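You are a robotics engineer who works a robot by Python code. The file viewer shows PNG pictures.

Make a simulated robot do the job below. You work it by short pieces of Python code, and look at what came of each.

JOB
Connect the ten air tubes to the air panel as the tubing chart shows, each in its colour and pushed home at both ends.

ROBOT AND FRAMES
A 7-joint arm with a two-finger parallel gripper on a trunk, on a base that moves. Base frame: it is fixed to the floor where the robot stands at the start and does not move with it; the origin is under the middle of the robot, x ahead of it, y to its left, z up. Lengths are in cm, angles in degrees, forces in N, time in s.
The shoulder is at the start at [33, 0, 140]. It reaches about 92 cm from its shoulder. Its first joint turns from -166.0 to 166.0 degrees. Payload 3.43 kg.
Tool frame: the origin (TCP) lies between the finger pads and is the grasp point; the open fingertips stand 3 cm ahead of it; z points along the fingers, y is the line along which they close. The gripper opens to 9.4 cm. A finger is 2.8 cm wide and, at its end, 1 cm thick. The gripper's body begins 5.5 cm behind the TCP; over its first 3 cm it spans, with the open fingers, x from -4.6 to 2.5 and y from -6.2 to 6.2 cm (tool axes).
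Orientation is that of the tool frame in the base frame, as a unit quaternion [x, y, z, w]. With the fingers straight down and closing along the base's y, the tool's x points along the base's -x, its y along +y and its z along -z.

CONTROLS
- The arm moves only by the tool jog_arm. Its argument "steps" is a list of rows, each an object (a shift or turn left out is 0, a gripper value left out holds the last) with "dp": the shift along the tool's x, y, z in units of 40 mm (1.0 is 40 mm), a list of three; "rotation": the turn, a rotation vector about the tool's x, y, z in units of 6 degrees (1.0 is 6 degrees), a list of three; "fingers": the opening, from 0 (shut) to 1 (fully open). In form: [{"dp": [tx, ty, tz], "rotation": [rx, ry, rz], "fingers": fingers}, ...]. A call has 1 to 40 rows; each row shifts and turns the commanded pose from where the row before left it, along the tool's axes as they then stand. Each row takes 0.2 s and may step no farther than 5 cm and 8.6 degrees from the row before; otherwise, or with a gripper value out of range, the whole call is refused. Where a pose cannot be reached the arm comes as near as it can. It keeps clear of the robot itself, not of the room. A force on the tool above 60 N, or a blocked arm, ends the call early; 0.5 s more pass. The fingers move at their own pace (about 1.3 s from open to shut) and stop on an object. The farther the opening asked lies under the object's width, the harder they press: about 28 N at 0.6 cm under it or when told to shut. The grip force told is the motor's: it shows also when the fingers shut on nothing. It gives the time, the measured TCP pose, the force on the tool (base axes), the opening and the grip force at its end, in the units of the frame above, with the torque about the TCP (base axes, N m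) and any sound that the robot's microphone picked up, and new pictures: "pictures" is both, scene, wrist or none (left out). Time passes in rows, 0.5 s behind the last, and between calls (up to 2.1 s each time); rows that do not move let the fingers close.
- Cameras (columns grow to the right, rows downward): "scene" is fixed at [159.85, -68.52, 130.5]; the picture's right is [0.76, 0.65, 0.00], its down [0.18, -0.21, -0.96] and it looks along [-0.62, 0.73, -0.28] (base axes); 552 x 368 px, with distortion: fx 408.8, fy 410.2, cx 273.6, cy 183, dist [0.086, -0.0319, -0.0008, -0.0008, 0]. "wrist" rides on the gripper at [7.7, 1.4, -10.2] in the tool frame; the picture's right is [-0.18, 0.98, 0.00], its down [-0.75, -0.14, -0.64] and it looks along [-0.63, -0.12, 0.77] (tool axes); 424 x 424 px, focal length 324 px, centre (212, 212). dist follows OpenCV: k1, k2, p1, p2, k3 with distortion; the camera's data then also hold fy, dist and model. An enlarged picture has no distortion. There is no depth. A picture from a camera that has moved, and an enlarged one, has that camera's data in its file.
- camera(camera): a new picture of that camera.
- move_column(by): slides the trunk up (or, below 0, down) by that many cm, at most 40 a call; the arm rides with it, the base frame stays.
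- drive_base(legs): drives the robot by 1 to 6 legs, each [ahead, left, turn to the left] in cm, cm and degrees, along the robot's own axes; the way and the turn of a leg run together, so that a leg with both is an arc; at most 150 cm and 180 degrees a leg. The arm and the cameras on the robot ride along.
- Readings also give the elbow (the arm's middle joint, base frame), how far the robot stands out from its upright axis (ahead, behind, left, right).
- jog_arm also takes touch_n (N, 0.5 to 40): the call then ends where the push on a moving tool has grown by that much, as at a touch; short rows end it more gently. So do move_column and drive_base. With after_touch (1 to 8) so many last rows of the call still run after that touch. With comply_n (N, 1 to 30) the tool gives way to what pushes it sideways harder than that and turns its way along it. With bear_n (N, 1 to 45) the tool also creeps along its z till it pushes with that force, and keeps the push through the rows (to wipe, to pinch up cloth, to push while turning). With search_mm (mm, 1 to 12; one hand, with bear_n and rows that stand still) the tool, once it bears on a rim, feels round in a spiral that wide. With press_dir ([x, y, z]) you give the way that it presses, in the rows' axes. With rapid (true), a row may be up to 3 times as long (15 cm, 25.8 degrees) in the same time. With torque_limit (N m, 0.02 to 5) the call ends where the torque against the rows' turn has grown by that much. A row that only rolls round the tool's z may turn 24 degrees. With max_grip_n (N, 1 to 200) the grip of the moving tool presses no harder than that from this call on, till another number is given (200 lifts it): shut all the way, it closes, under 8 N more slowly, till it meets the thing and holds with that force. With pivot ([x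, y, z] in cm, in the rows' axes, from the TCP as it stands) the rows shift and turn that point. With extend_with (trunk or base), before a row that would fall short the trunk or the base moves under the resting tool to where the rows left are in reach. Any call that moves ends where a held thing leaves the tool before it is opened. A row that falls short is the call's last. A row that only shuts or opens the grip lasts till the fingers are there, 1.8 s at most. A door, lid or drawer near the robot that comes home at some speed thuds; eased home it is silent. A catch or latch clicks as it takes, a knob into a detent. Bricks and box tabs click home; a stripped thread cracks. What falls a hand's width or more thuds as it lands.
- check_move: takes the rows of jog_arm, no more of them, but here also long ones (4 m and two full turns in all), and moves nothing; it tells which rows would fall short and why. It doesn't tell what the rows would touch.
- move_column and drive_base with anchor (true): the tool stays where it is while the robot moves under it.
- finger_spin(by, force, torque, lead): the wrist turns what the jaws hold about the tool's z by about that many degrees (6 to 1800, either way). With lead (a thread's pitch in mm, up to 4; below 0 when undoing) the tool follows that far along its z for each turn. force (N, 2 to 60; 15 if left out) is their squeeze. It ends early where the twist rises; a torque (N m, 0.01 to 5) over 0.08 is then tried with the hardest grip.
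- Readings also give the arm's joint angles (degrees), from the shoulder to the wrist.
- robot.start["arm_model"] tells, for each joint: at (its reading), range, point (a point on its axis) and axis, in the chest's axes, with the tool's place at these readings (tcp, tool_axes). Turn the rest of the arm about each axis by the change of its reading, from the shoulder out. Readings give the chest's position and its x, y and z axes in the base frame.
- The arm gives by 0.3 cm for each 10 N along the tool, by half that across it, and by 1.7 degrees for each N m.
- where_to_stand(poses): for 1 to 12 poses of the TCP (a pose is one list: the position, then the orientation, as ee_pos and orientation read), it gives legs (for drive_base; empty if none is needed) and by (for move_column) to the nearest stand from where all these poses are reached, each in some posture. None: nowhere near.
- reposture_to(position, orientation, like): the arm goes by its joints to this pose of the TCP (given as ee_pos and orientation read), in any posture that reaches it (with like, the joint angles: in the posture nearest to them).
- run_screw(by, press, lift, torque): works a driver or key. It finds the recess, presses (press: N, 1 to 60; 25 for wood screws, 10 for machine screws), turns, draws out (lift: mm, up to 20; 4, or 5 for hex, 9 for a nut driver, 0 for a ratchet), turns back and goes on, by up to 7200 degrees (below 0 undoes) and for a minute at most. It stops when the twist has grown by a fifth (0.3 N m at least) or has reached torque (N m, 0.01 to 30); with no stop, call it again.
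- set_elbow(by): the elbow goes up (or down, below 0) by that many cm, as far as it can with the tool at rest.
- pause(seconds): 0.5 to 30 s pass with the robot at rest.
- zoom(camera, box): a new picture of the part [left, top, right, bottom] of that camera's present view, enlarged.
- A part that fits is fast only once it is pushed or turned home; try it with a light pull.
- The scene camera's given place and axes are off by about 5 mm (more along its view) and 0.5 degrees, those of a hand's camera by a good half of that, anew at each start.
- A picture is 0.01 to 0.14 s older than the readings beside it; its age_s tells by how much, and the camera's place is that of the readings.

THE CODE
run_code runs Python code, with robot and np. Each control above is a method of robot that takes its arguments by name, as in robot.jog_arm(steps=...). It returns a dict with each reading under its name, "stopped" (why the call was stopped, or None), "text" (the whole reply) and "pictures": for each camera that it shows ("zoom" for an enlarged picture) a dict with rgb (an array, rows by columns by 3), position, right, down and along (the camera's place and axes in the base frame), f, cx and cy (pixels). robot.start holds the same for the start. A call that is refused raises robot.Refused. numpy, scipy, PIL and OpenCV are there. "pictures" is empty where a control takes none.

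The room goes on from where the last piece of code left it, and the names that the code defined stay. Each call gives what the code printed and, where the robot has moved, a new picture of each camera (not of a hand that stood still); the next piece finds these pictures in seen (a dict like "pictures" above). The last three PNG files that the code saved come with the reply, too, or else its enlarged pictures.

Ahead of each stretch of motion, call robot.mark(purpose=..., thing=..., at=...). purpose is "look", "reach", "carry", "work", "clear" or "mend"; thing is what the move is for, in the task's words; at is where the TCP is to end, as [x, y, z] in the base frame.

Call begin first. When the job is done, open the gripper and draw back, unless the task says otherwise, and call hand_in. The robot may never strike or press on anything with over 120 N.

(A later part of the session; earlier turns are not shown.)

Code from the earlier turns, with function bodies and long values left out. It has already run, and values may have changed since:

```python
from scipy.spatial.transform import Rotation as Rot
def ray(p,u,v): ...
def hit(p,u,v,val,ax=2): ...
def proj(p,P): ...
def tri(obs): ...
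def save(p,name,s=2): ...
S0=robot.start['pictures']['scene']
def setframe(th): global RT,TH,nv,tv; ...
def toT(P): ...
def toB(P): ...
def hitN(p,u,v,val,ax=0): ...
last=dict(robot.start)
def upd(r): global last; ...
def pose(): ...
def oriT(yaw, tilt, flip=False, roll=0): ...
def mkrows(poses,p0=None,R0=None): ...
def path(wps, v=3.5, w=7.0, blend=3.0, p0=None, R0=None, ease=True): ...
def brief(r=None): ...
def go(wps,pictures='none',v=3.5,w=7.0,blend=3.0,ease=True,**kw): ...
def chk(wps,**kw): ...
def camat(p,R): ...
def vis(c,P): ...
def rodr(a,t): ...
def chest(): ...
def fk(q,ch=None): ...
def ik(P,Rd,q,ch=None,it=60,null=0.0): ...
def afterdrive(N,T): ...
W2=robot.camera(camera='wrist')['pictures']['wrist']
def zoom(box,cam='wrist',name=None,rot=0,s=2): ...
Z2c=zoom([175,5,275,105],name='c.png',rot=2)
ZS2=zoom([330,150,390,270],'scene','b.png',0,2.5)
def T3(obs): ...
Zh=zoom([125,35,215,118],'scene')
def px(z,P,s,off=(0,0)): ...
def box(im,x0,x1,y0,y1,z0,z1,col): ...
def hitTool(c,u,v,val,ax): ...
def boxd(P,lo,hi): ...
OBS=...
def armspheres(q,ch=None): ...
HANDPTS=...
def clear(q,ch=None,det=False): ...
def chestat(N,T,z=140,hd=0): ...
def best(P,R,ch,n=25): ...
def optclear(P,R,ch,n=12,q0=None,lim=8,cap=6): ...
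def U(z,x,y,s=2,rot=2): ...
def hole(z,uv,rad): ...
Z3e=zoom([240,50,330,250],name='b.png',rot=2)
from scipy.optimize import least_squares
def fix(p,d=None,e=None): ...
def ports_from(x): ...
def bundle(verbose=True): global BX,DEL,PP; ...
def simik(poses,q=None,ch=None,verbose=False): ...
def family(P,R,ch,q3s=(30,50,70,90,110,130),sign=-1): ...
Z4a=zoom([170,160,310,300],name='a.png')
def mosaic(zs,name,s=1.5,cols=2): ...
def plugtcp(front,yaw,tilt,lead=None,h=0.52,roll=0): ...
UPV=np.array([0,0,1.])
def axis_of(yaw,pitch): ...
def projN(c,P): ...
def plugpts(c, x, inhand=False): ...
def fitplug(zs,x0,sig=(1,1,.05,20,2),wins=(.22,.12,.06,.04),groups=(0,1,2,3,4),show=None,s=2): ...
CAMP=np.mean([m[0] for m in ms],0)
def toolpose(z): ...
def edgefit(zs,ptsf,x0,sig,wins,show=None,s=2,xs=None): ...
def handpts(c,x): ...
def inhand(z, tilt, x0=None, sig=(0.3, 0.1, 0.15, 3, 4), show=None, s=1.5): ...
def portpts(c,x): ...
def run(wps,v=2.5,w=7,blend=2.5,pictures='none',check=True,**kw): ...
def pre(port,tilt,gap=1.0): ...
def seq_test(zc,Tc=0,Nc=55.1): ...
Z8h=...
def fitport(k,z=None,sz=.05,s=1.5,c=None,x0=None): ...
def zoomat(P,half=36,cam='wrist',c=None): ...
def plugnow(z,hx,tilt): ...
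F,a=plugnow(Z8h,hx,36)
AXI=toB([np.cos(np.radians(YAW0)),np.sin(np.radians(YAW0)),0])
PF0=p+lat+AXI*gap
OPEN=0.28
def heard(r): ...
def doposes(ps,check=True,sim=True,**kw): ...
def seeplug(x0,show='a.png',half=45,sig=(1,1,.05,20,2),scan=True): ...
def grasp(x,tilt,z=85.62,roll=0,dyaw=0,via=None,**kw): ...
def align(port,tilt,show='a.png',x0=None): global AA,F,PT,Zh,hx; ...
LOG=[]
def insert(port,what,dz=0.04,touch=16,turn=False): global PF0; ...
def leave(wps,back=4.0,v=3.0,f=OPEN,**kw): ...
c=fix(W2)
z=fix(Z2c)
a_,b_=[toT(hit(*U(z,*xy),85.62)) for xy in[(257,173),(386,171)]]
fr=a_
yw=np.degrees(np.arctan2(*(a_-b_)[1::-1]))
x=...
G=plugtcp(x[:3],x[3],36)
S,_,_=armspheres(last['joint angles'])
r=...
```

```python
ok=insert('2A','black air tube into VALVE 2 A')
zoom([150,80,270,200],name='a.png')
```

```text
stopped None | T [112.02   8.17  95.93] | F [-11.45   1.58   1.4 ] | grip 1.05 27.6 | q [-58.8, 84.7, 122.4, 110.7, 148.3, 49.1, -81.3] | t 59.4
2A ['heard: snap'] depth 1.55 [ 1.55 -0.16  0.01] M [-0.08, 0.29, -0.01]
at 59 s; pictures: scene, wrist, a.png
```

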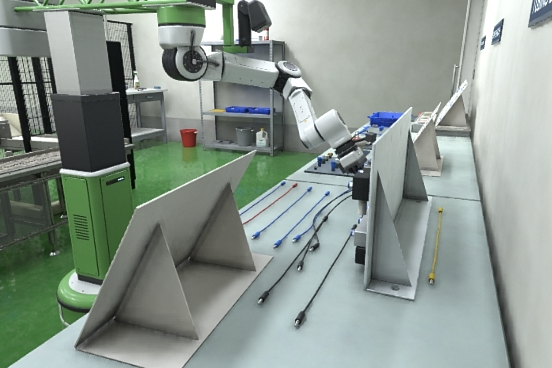

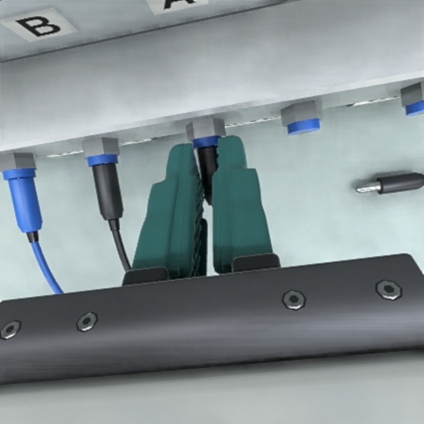

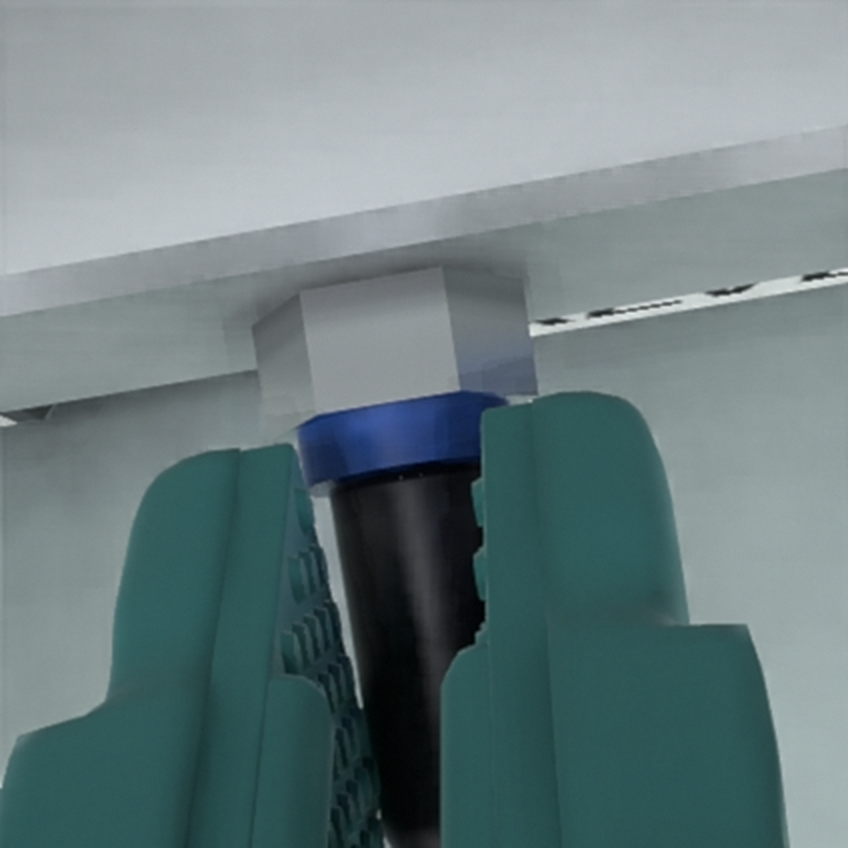

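```python
def grasp(x,tilt,z=85.62,roll=0,dyaw=0,via=None,side=0,**kw):
    G=plugtcp([x[0],x[1],z],x[3]+dyaw,tilt,roll=roll,**kw);G=(G[0]+G[1].apply([0,side,0]),G[1]);p,R=pose();hgt=p[2]-G[0][2]
    w=(via or [])+[(G[0]+UPV*min(2.2,hgt*.6),G[1],None),(G[0]+UPV*.45,G[1],None)]
    ps=path(w,v=1.0,blend=.8,ease=False)+[(G[0]+UPV*d,G[1],None) for d in(.2,.07,-.05,-.15,-.24)]
    r=doposes(ps,sim=False,touch_n=2.0)
    if r is None: return None
    dz=pose()[0][2]-G[0][2];print('height off',round(dz,2))
    if dz>.3: print('stopped high');return None
    R=pose()[1];rows=[{'dp':(R.inv().apply(UPV*.04)/4).tolist(),'fingers':0.0},{'fingers':0.0}]
    r=upd(robot.jog_arm(steps=rows))
    if last['grip_width']>1.3 or last['finger_force']<20: r=upd(robot.jog_arm(steps=[{'fingers':0.0}]))
    brief(r)
    ok=0.95<last['grip_width']<1.25 and last['finger_force']>20
    print('grasp ok' if ok else 'GRASP BAD',toT(G[0]));return ok
fr=toT(hit(*U(fix(Z4a),630,460,2,0),85.62));print(fr);yw=89
G=plugtcp(fr,yw,36)
robot.mark(purpose='reach',thing='blue air tube',at=G[0].tolist())
r=leave([(G[0]+UPV*10+toB([4,-5,0]),oriT(60,34,True),OPEN),(G[0]+UPV*4,G[1],OPEN)])
if r: x=seeplug([*fr,yw,0])
```

```text
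[94.92 25.96 85.62]
worst ('hand-cyl', np.float64(0.9)) err 0.02 qend [ -72.   72.  119.  117.  142.  104. -144.] qmin [ -72.   72.  118.  112.  142.   50. -144.] qmax [-59.  89. 122. 127. 149. 104. -81.] elbow [ 69.  32. 117.]
stopped None | T [94.9  23.42 92.14] | F [-0.47 -0.17  0.  ] | grip 2.64 0.1 | q [-72.2, 72.3, 120.7, 117.4, 142.4, 102.1, -145.1] | t 64.0
plug [95.14 26.12 85.54 89.8   0.11] 69 / 75
at 64 s; pictures: scene, wrist, a.png
```

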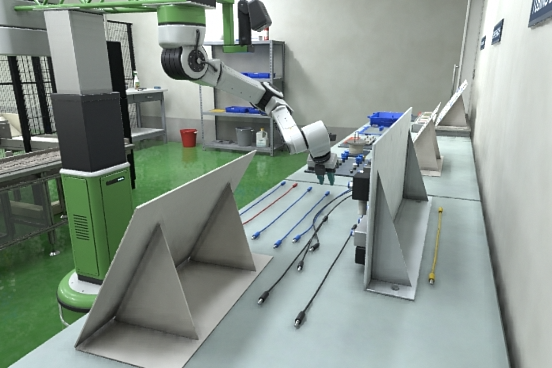

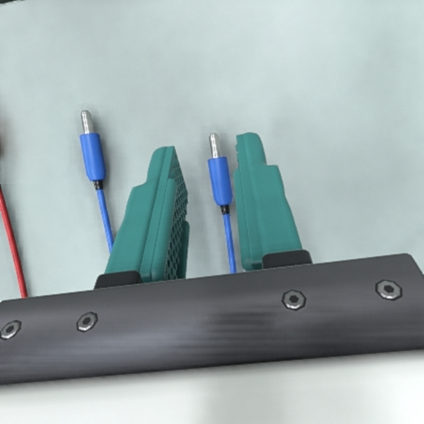

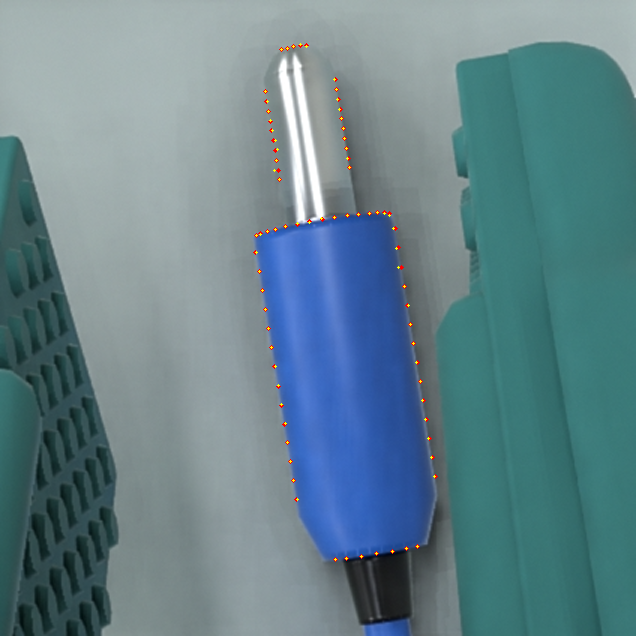

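```python
robot.mark(purpose='reach',thing='blue air tube',at=plugtcp(x[:3],x[3],36)[0].tolist())
if grasp(x,36):
    I=pre('2B',36);p,R=pose()
    robot.mark(purpose='carry',thing='blue air tube to VALVE 2 B',at=I[0].tolist())
    m0=plugtcp([101,18,97.5],40,36);m=plugtcp([108.5,4.5,95.5],3,36)
    r=doposes(path([(p+UPV*4,R,None),(*m0,None),(*m,None),(*I,None)],v=2.5,blend=2.0))
    if r: align('2B',36);zoom([250,150,400,280],'scene','c.png')
```

```text
stopped stopped in row 9: the force on the tool changed by as much as was asked; the commanded pose now lies on the row's line, as far along as the tool got | T [95.21 23.33 88.3 ] | F [-1.1 -0.5  1.7] | grip 2.64 0.1 | q [-70.4, 69.3, 123.2, 111.6, 144.4, 99.4, -145.6] | t 67.0
height off -0.05
stopped None | T [95.24 23.41 88.21] | F [-0.34 -0.42 -0.3 ] | grip 1.0 27.9 | q [-70.4, 69.4, 123.2, 111.6, 144.3, 99.5, -145.6] | t 68.0
grasp ok [95.13 23.42 88.35]
worst ('hand-cyl', np.float64(2.8)) err 0.02 qend [-56.  85. 126. 116. 154.  54. -91.] qmin [ -72.   70.  120.  113.  142.   54. -145.] qmax [-56.  87. 126. 132. 155. 102. -91.] elbow [ 78.  29. 126.]
stopped None | T [109.3    3.64  95.68] | F [ 0.1  -0.03  0.2 ] | grip 1.0 28.2 | q [-56.9, 82.9, 123.4, 116.5, 153.6, 56.0, -87.7] | t 72.2
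inhand [-0.14  0.05 -0.11  0.57  0.98] inl 41 / 44 tip [ 1.37  0.06 -0.08]
2B [114.61   3.63  92.9 ] 51 / 52 map [114.56   3.6   92.9 ]
tip [113.24   3.6   92.87] axis yaw/pitch 0.3 0.8 port-tip [1.38 0.04 0.03]
at 72 s; pictures: scene, wrist, a.png, c.png
```

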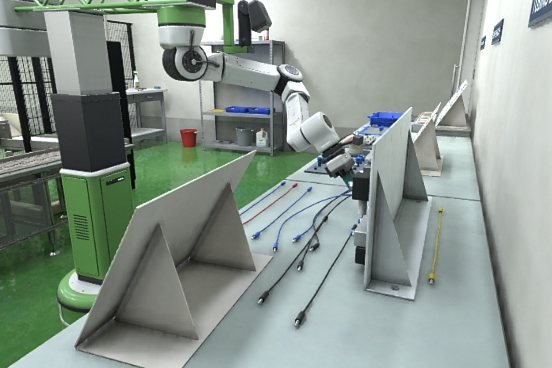

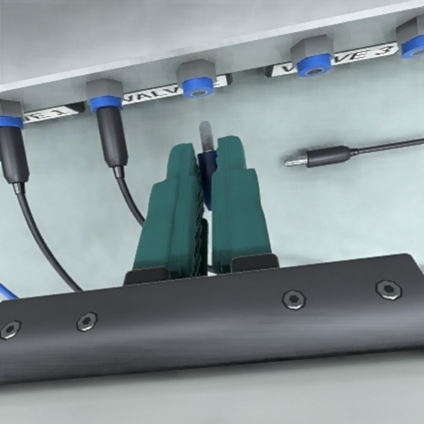

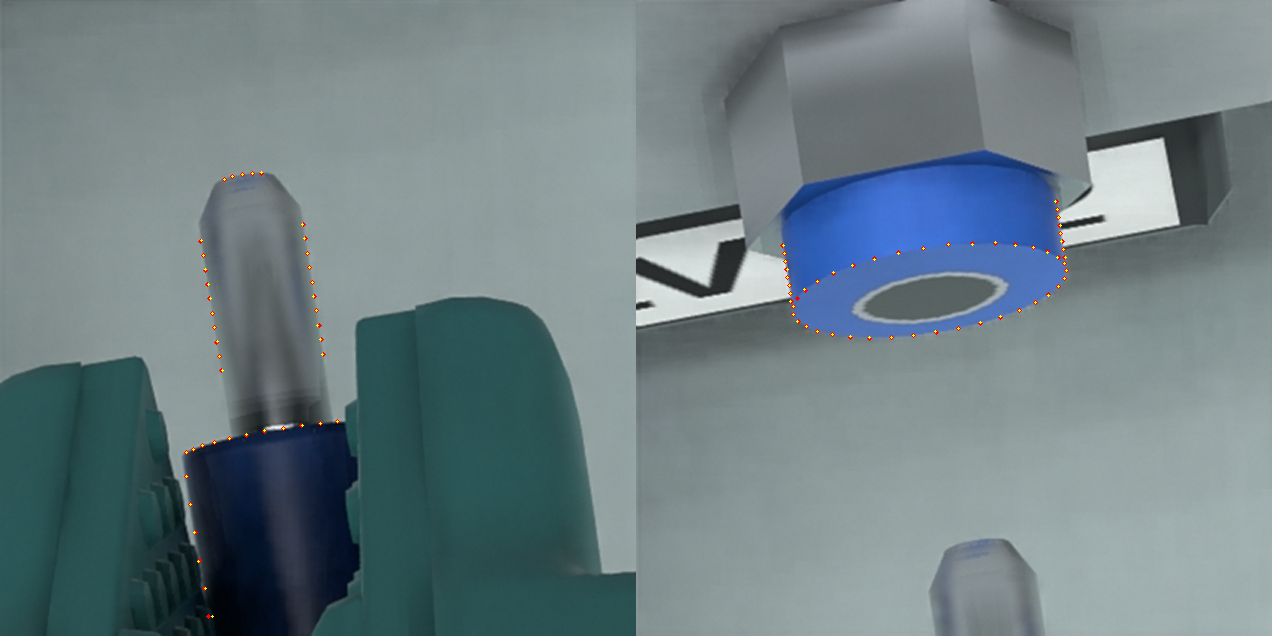

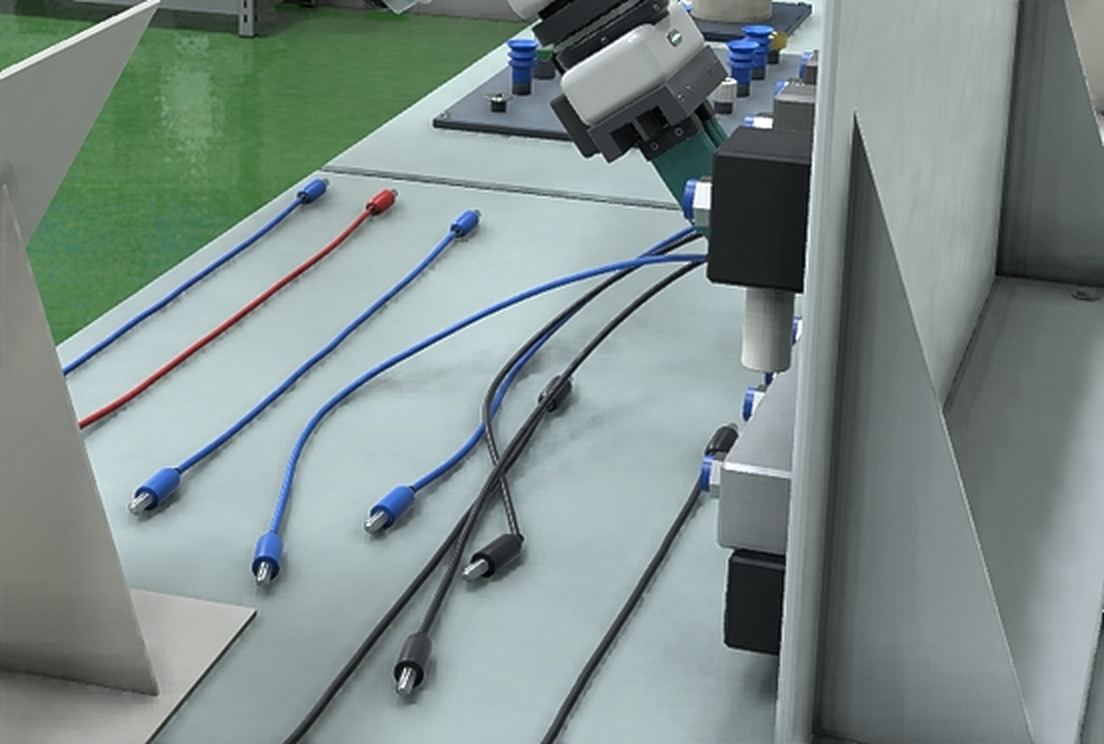

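```python
ok=insert('2B','blue air tube into VALVE 2 B')
zoom([150,80,270,200],name='a.png')
ZS=zoom([265,205,345,285],'scene','b.png')
```

```text
stopped None | T [112.3    3.69  95.76] | F [-13.53   1.28   3.4 ] | grip 1.0 28.3 | q [-53.9, 83.2, 121.5, 111.1, 149.0, 53.8, -84.9] | t 74.9
2B ['heard: snap'] depth 1.62 [1.62 0.02 0.01] M [0.0, 0.28, 0.08]
at 75 s; pictures: scene, wrist, a.png, b.png
```

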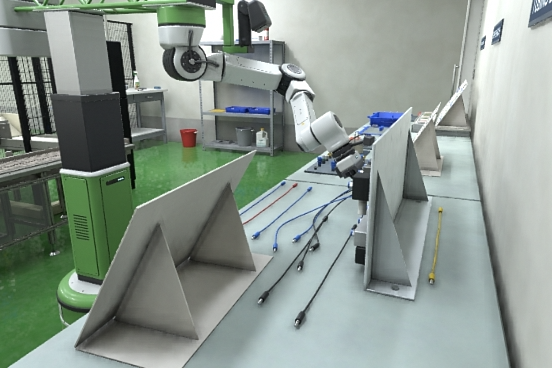

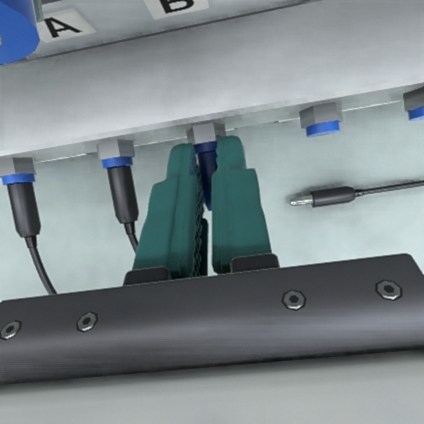

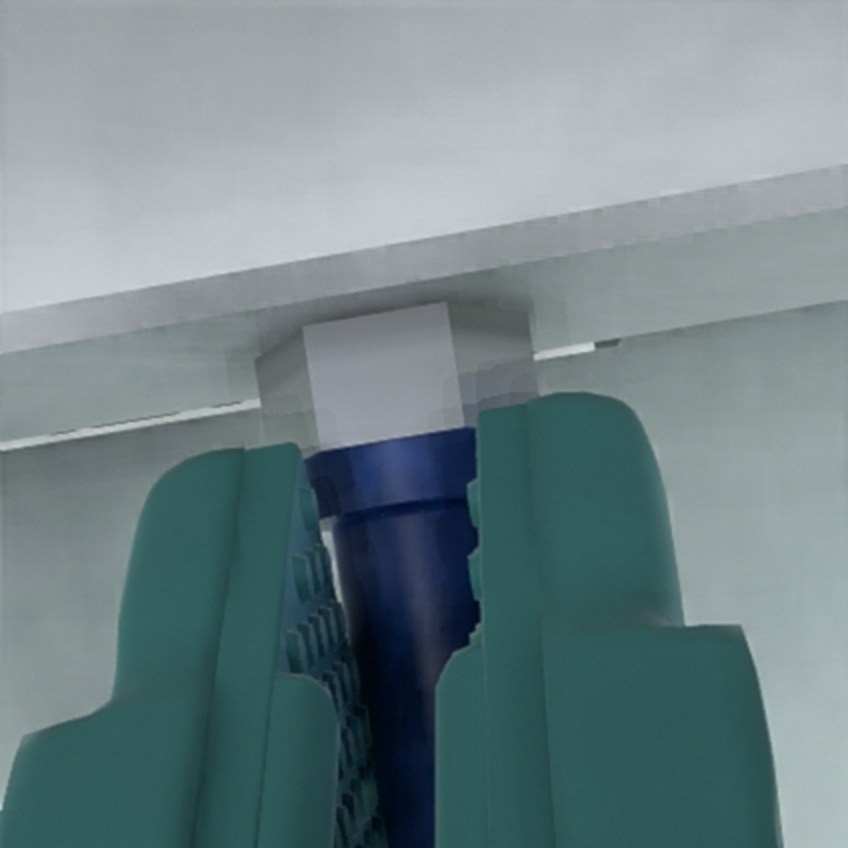

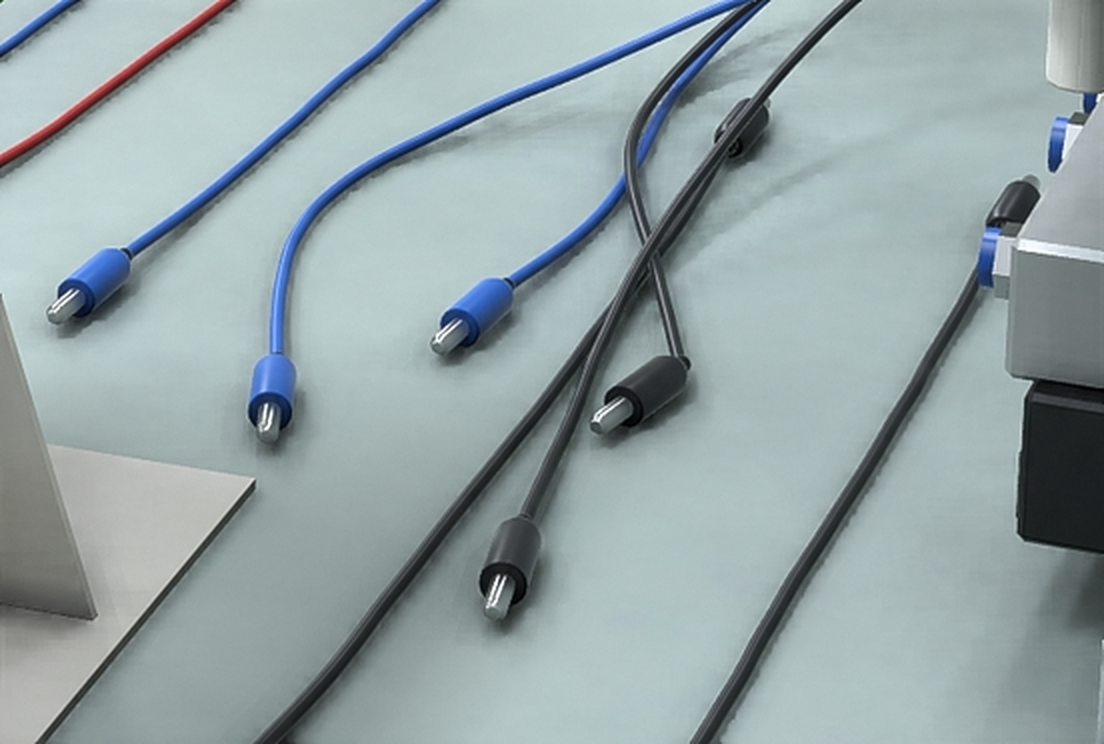

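```python
zc=fix(Z2c)
SP=[(hit(*U(zc,799,712),85.62),U(ZS2,16,754,2.5,0)),(hit(*U(zc,409,497),85.62),U(ZS2,211,693,2.5,0)),(hit(*U(zc,756,274),85.62),U(ZS2,308,796,2.5,0)),
(toB([107.4,-11.3,85.62]),U(ZS2,495,670,2.5,0)),(toB([87.57,30.2,85.62]),U(ZS2,316,290,2.5,0)),(toB([95.0,27.5,85.62]),U(ZS2,446,323,2.5,0)),
(toB(PP['EJ']+[0,0,.1]),U(ZS2,601,270,2.5,0)),(toB(PP['V5']+[0,0,.1]),U(ZS2,624,642,2.5,0)),(toB(PP['4B']+[0,0,.1]),U(ZS2,680,547,2.5,0))]
def rs(d): return np.r_[np.ravel([(proj(fix(z,d),P)-[u,v])/z['f']*100/0.08 for P,(z,u,v) in SP]),d[:3]/[.5,.5,1],d[3:]/.5]
o=least_squares(rs,np.zeros(6),loss='soft_l1');DS=o.x;print(DS,o.fun.round(1))
def sfix(z): return fix(z,DS)
def splug(z,tip,back,s=2):
    a,b=[toT(hit(*U(sfix(z),*xy,s,0),85.62)) for xy in(tip,back)];d=(a-b)/np.linalg.norm(a-b);mid=(a+b)/2
    return np.r_[mid+d*0.65,np.degrees(np.arctan2(d[1],d[0])),0].round(2)
TAIL=dict(b3=splug(ZS,(266,437),(277,358)),b4=splug(ZS,(437,347),(506,287)),k2=splug(ZS,(597,426),(679,367)),k3=splug(ZS,(496,613),(523,523)),b2=splug(ZS,(55,317),(124,256)))
print(TAIL)
ZS3=zoom([265,172,325,212],'scene','a.png')
```

```text
[-0.42 -0.1  -0.45  0.26  0.57  0.34] [-0.5  0.5 -0.3  0.3 -1.2 -0.6  1.  -1.  -0.2  0.3  1.  -0.   0.2  0.6 -0.  -0.7  0.2  0.3 -0.8 -0.2 -0.4  0.5  1.1  0.7]
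{'b3': array([ 95.23, -24.95,  85.62, -70.93,   0.  ]), 'b4': array([ 98.24, -17.83,  85.62, -95.01,   0.  ]), 'k2': array([ 104.17,  -21.11,   85.62, -102.04,    0.  ]), 'k3': array([104.43, -31.87,  85.62, -78.87,   0.  ]), 'b2': array([ 87.21, -20.01,  85.62, -89.74,   0.  ])}
at 75 s; pictures: a.png
```

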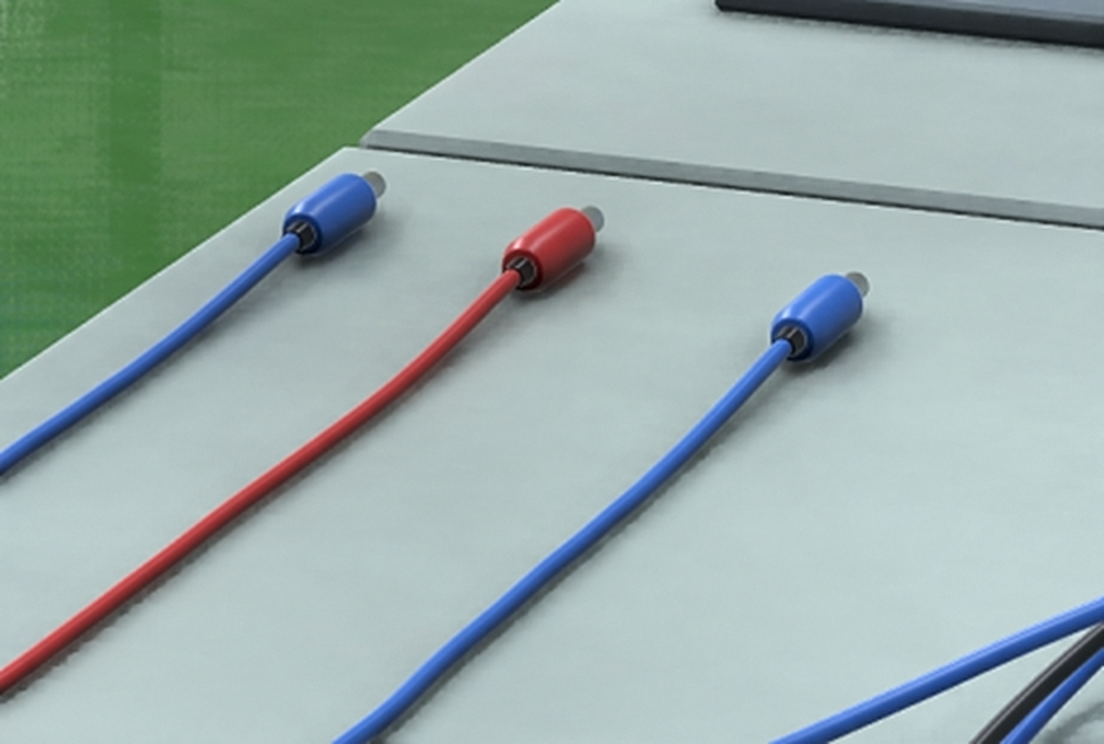

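```python
x0=splug(ZS3,(597,215),(518,273));print(x0,splug(ZS3,(378,181),(298,237)),splug(ZS3,(861,281),(787,343)))
G=plugtcp(x0[:3],x0[3],36)
robot.mark(purpose='reach',thing='red air tube',at=G[0].tolist())
r=leave([(toB([92,24,99]),oriT(55,36,True),OPEN),(G[0]+UPV*4,G[1],OPEN)])
if r: x=seeplug(x0)
```

```text
[80.67 31.64 85.62 89.06  0.  ] [75.38 32.37 85.62 89.82  0.  ] [87.42 29.04 85.62 89.23  0.  ]
worst ('hand-cyl', np.float64(0.6)) err 0.02 qend [ -97.   74.  133.  134.  156.  101. -139.] qmin [ -97.   74.  120.  113.  147.   54. -139.] qmax [-54.  87. 133. 136. 156. 101. -85.] elbow [ 53.  35. 118.]
stopped None | T [80.67 28.87 92.02] | F [-0.59 -0.55 -0.1 ] | grip 2.61 0.1 | q [-99.5, 71.5, 132.6, 133.2, 159.1, 101.6, -136.9] | t 79.8
plug [80.82 31.37 85.5  89.33  0.18] 68 / 75
at 80 s; pictures: scene, wrist, a.png
```

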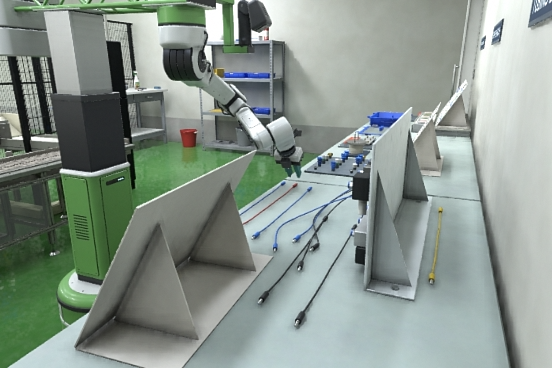

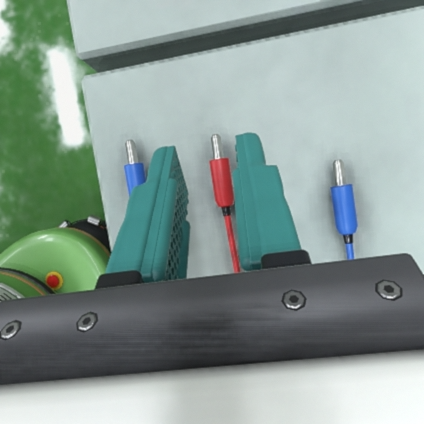

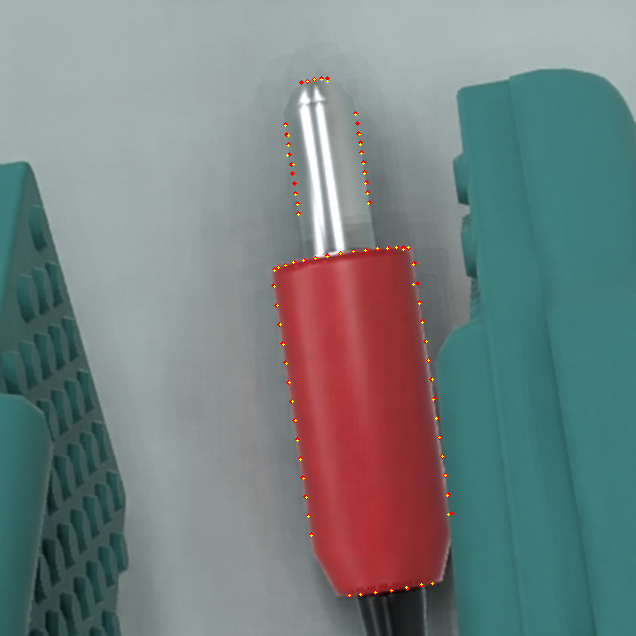

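```python
robot.mark(purpose='reach',thing='red air tube',at=plugtcp(x[:3],x[3],36)[0].tolist())
if grasp(x,36):
    I=pre('P',36);p,R=pose()
    robot.mark(purpose='carry',thing='red air tube to P',at=I[0].tolist())
    m0=plugtcp([88,31,95],78,28);m=plugtcp([104,27,95.5],20,30)
    r=doposes(path([(p+UPV*4,R,None),(*m0,None),(*m,None),(*I,None)],v=2.8,blend=2.5))
    if r: align('P',36);ZS=zoom([230,160,380,280],'scene','c.png')
```

```text
stopped stopped in row 9: the force on the tool changed by as much as was asked; the commanded pose now lies on the row's line, as far along as the tool got | T [80.72 28.78 88.32] | F [-0.27 -0.86  0.9 ] | grip 2.59 0.0 | q [-98.0, 68.7, 135.7, 127.7, 161.3, 99.1, -137.5] | t 82.7
height off -0.03
stopped None | T [80.74 28.75 88.36] | F [ 0.55 -0.59  1.5 ] | grip 1.0 27.9 | q [-98.1, 68.8, 135.7, 127.9, 161.3, 99.2, -137.5] | t 83.8
grasp ok [80.79 28.68 88.35]
worst ('hand-cyl', np.float64(2.7)) err 0.04 qend [-76.  84. 121. 104. 137.  35. -55.] qmin [ -98.   70.  118.  104.  137.   35. -137.] qmax [-76.  85. 135. 134. 160. 102. -55.] elbow [ 67.  35. 125.]
stopped None | T [109.44  26.09  95.72] | F [-0.11 -0.7   0.1 ] | grip 0.99 27.8 | q [-77.6, 80.9, 117.3, 103.8, 137.1, 38.5, -51.4] | t 88.0
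inhand [ 0.    0.05 -0.03  0.11  9.94] inl 43 / 44 tip [1.48 0.05 0.23]
P [114.82  25.82  92.83] 51 / 52 map [114.68  25.95  92.9 ]
tip [113.58  25.97  93.07] axis yaw/pitch -0.0 10.3 port-tip [ 1.24 -0.15 -0.24]
at 88 s; pictures: scene, wrist, a.png, c.png
```

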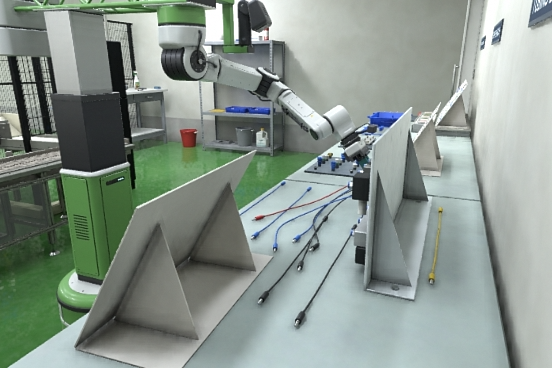

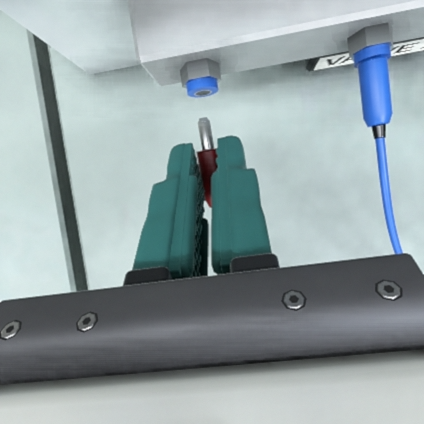

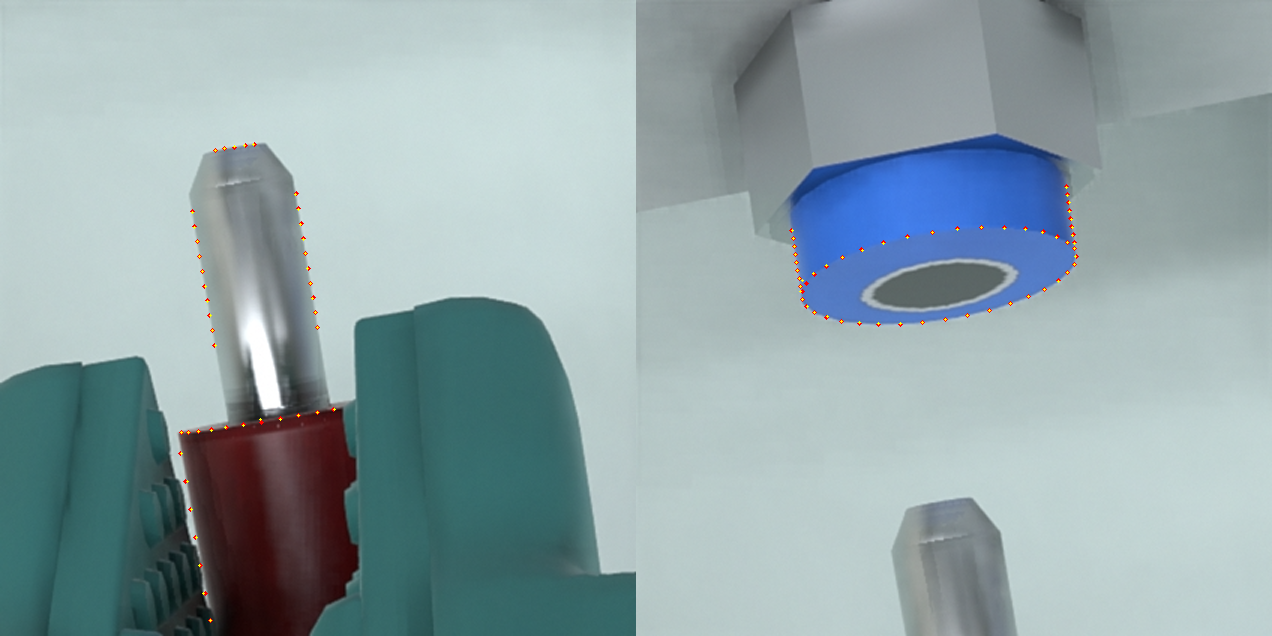

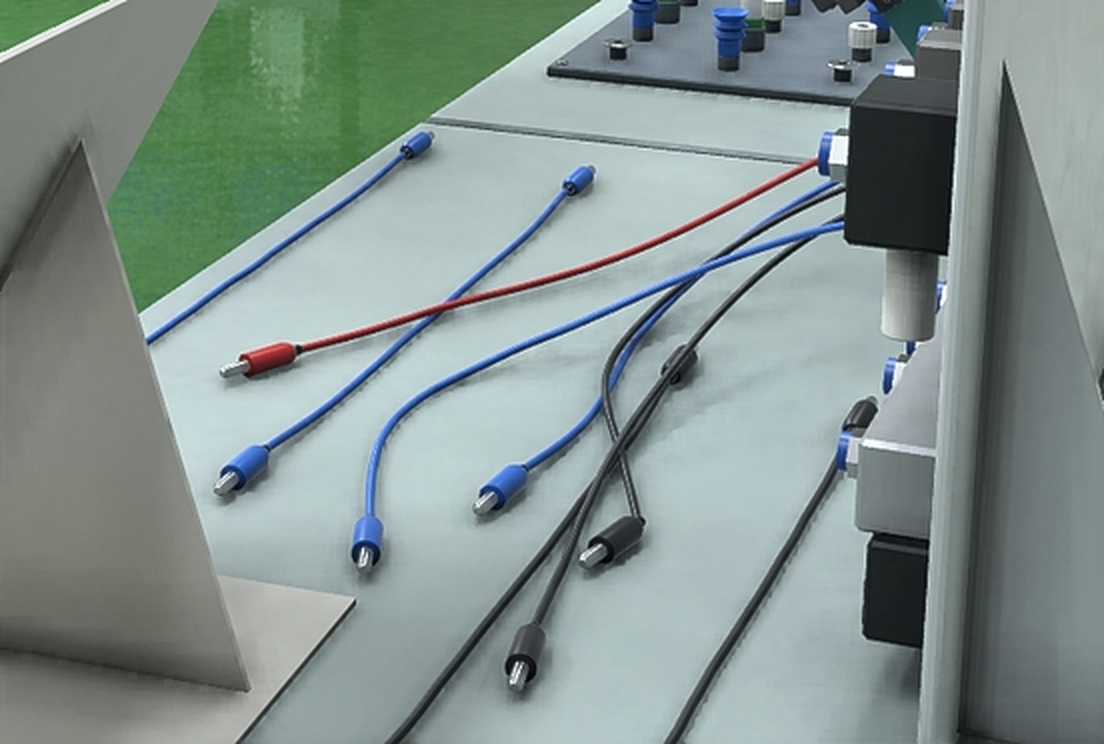

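```python
def c2f(x,L=1.8):
    y=np.array(x,float);y[:3]=x[:3]+toT(L*(axis_of(x[3],x[4])-axis_of(0,0)));return y
def inhand(z,tilt,x0=None,sig=(.3,.1,.12,5,15),s=1.5,dz0=-0.07):
    p,R=plugtcp([0,0,0],0,tilt);c=camat(p,R);c.update({k:z[k] for k in('f','cx','cy','rgb')})
    best=None
    for d in ([(0,0,0)] if x0 is not None else [(a,b,pi) for a in(-.24,-.08,.08,.24) for b in(-.02,.1) for pi in (0,12)]):
        xi=np.array(x0 if x0 is not None else [0,0,dz0,0,0],float);xi[:2]+=d[:2];xi[4]+=d[2]
        o=edgefit(c,lambda c,x:handpts(c,c2f(x)),xi,sig,(.12,.06,.03,.025),s=s,xs=[.1,.1,.1,2,2])
        if best is None or o[1]>best[1]: best=o
    x=c2f(best[0]);tip=x[:3]+toT(1.5*axis_of(x[3],x[4]))
    print('inhand at grip',best[0].round(2),'inl',best[1],'/',best[2],'tip',tip);return x,best[3]
hx,im1=inhand(Zh,36)
_,im2=inhand(Zh,36,sig=(1,1,1,20,30))
_=inhand(Z8h,36,sig=(1,1,1,20,30))
mosaic([im1,im2],'a.png',1)
```

```text
inhand at grip [ 0.01  0.02 -0.23  0.54  8.78] inl 43 / 44 tip [1.47 0.05 0.28]
inhand at grip [ 0.05  0.05 -0.44  0.09 11.18] inl 43 / 44 tip [1.49 0.06 0.2 ]
inhand at grip [ 0.06  0.05 -0.1  -0.03  1.49] inl 43 / 44 tip [ 1.56  0.04 -0.02]
at 88 s; pictures: a.png
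```

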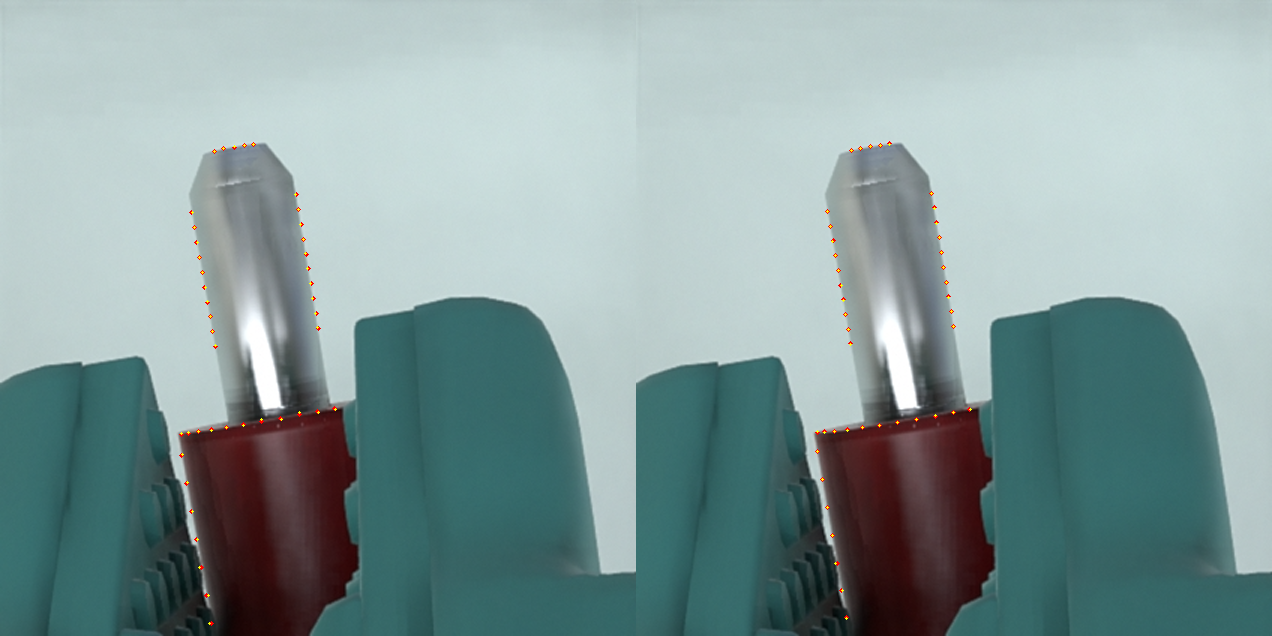

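```python
def insert(port,what,dz=0.04,touch=16,two=False,dT=0):
    global PF0,RI
    p,R=pose();tip=toB(F+1.5*AA);a=toB(AA);ax=np.cross(a,AXI);ang=np.degrees(np.arcsin(np.linalg.norm(ax)))
    rv=ax/np.linalg.norm(ax)*ang*(1 if ang>2.5 else 0);M=Rot.from_rotvec(rv,degrees=True);RI=M*R
    tgt=toB(PT+[0,dT,dz]);gap=(tgt-tip)@AXI
    PF0=tgt+M.apply(p-tip)
    robot.mark(purpose='work',thing=what,at=(PF0+AXI*1.5).tolist())
    ps=[]
    n=int(np.ceil(np.linalg.norm(rv)/3.5))
    for i in range(1,n+1):
        t=i/n;Mi=Rot.from_rotvec(rv*t,degrees=True);ps.append((tip*(1-t)+(tgt-AXI*min(gap,0.7))*t+Mi.apply(p-tip),Mi*R,None))
    ds=[s for s in (-0.75,-0.4) if s>(-gap+.1 if n==0 else -.6)]+[-0.15,0.05,0.25,0.5]
    d2=[0.8,1.1,1.35,1.55,1.75,1.95]
    ps+=[(PF0+AXI*s,RI,None) for s in (ds+[.65] if two else ds+d2)]
    c=robot.check_move(steps=mkrows(ps))
    if 'every row' not in c['text']: print(c['text']);return None
    r=upd(robot.jog_arm(steps=mkrows(ps),touch_n=7 if two else touch));brief(r)
    dep=(pose()[0]-PF0)@AXI
    if two:
        print('first stage depth',round(dep,2),heard(r))
        if dep<0.42: return False
        r=pushhome(dep)
    dep=(pose()[0]-PF0)@AXI;ok=any('snap' in h for h in heard(r))
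    print(port,heard(r),'depth',round(dep,2),toT(pose()[0]-PF0),'M',last['moment']);LOG.append((port,ok,round(dep,2)))
    return ok
def pushhome(dep,touch=14):
    p,R=pose();rest=1.85-dep;n=int(np.ceil(rest/.24))
    r=upd(robot.jog_arm(steps=mkrows([(p+AXI*rest*(i+1)/n,R,None) for i in range(n)]),touch_n=touch));brief(r);return r
F,AA=plugnow(Zh,hx,36);print(F+1.5*AA,PT)
ok=insert('P','red air tube into P',dz=0.0,two=True)
zoom([150,80,270,200],name='a.png')
```

```text
[113.57  25.97  93.12] [114.82  25.82  92.83]
stopped None | T [111.76  25.91  96.03] | F [-2.97 -0.12  1.3 ] | grip 0.99 27.7 | q [-70.6, 83.4, 112.6, 97.6, 118.3, 46.1, -39.7] | t 90.5
first stage depth 0.6 []
stopped stopped in row 6: the force on the tool changed by as much as was asked; the commanded pose now lies on the row's line, as far along as the tool got | T [112.38  25.95  95.99] | F [-2.93 -0.34  0.8 ] | grip 0.99 28.5 | q [-69.4, 83.5, 112.3, 96.0, 117.0, 46.5, -39.0] | t 92.3
P [] depth 1.22 [ 1.22 -0.03 -0.06] M [-0.05, 0.07, -0.04]
at 92 s; pictures: scene, wrist, a.png
```

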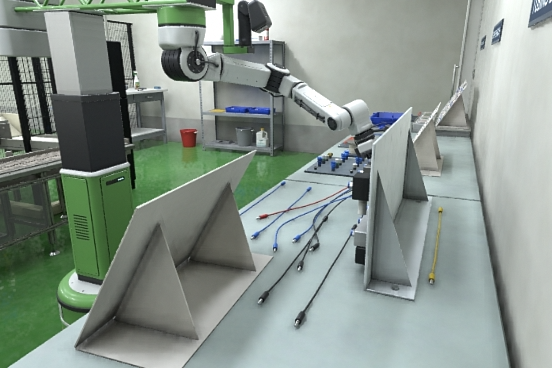

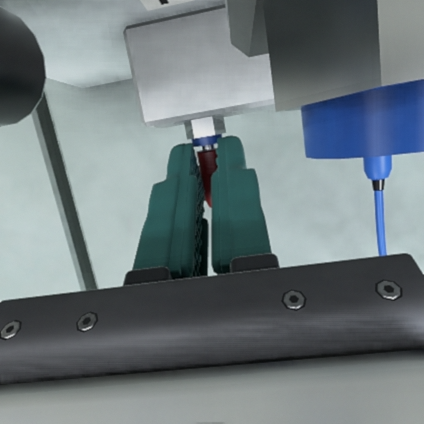

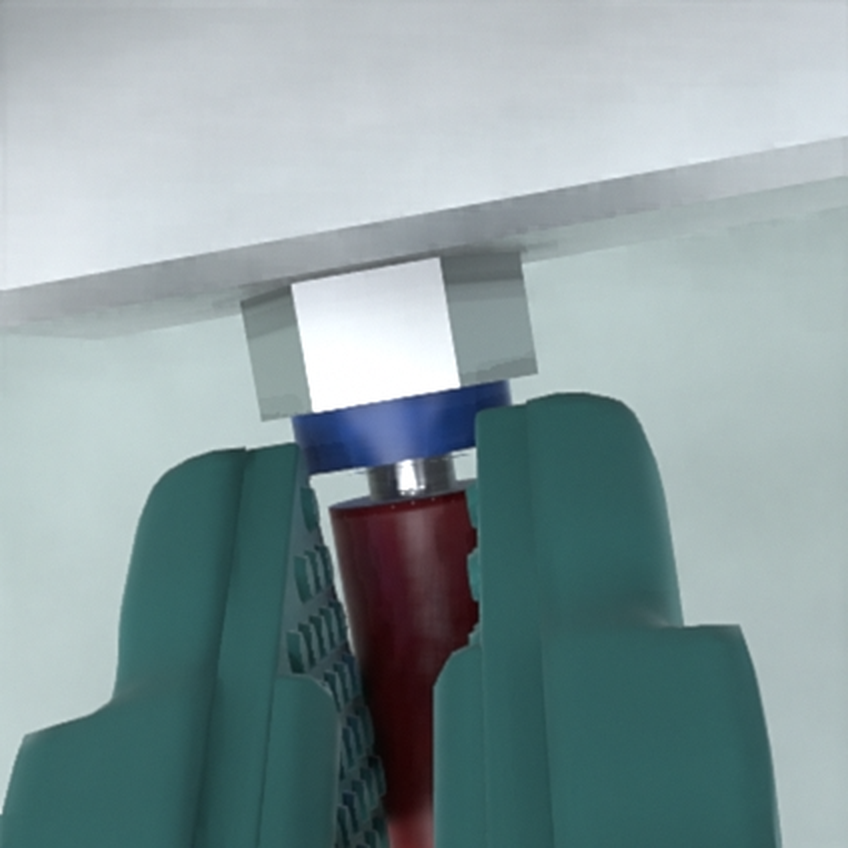

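```python
p,R=pose();print('tilt',np.degrees(np.arccos(-R.apply([0,0,1])[2])));H=np.array([toT(p+R.apply(h)) for h in HANDPTS[-8:]]);print(toT(p+R.apply(CAMP)));print(H)
z=zoomat(p+R.apply(CAMP),16,'scene',sfix(S0));save(z,'a.png',2)
print([proj(sfix(z),toB(q))*2 for q in ([114.6,23,106],[115.9,23,108],[120.5,23,108],toT(p+R.apply(CAMP)))])
c=fix(Z3e);print(hitN(*U(c,541,254),115.9),hitN(*U(c,595,251),115.9),hitN(*U(c,604,354),115.9),hitN(*U(c,380,258),115.9),hitN(*U(c,457,250),115.9))
```

```text
tilt 26.536110928552514
[114.79  24.54 108.6 ]
[[116.68  25.94 108.28]
 [117.43  25.53 111.57]
 [113.41  26.44 109.08]
 [114.16  26.04 112.38]
 [116.09  22.6  108.  ]
 [116.84  22.19 111.29]
 [112.83  23.11 108.8 ]
 [113.58  22.7  112.1 ]]
[array([509.4 , 571.83]), array([615.25, 436.56]), array([958.59, 457.53]), array([552.17, 372.28])]
[115.9   24.11 107.87] [115.9   21.52 107.86] [115.9   21.77 104.05] [115.9   32.72 108.13] [115.9   28.37 108.24]
at 92 s; pictures: a.png
```

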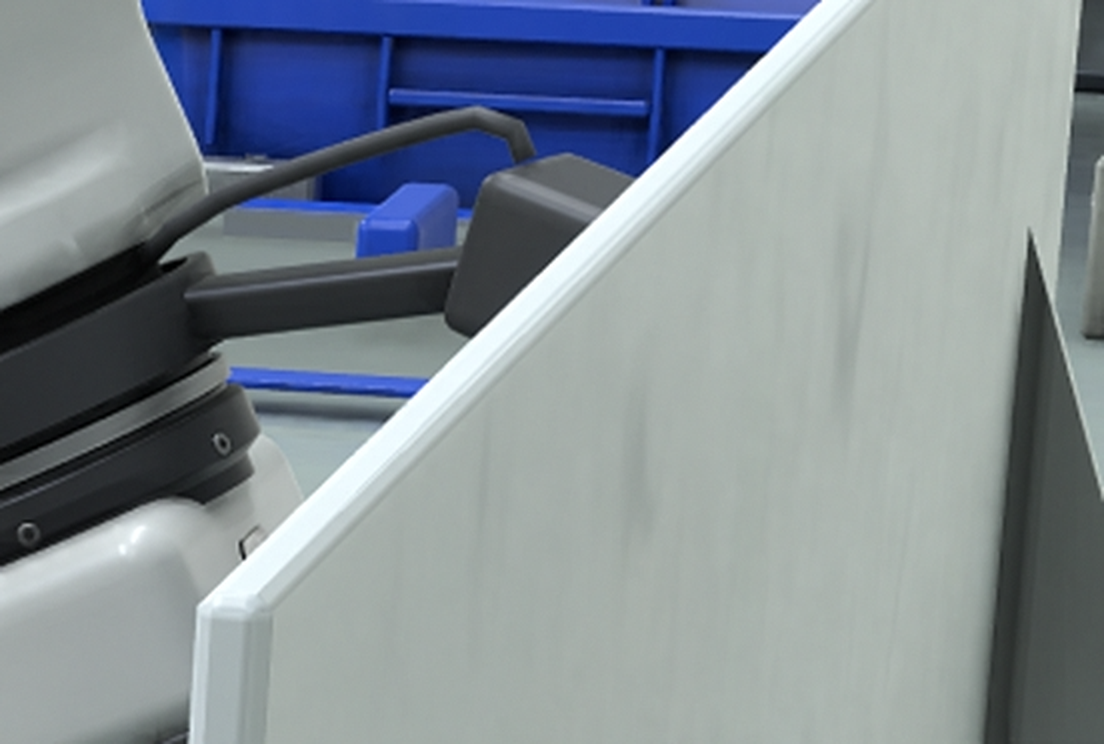

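```python
p,R=pose()
r=upd(robot.jog_arm(steps=mkrows([(p+AXI*d,R,None) for d in(.2,.38,.54,.68,.78)]),touch_n=22));brief(r);print(heard(r),(pose()[0]-PF0)@AXI,last['moment'])
zoom([150,80,270,200],name='a.png')
ZS=zoom([240,190,330,250],'scene','c.png')
```

```text
stopped stopped in row 5: the force on the tool changed by as much as was asked; the commanded pose now lies on the row's line, as far along as the tool got | T [112.56  25.91  96.04] | F [-2.85 -0.06  2.1 ] | grip 0.99 28.1 | q [-69.0, 83.6, 112.2, 95.6, 116.5, 46.6, -38.4] | t 94.2
['heard: snap'] 1.3945945955561034 [-0.01, 0.06, 0.02]
at 94 s; pictures: scene, wrist, a.png, c.png
```

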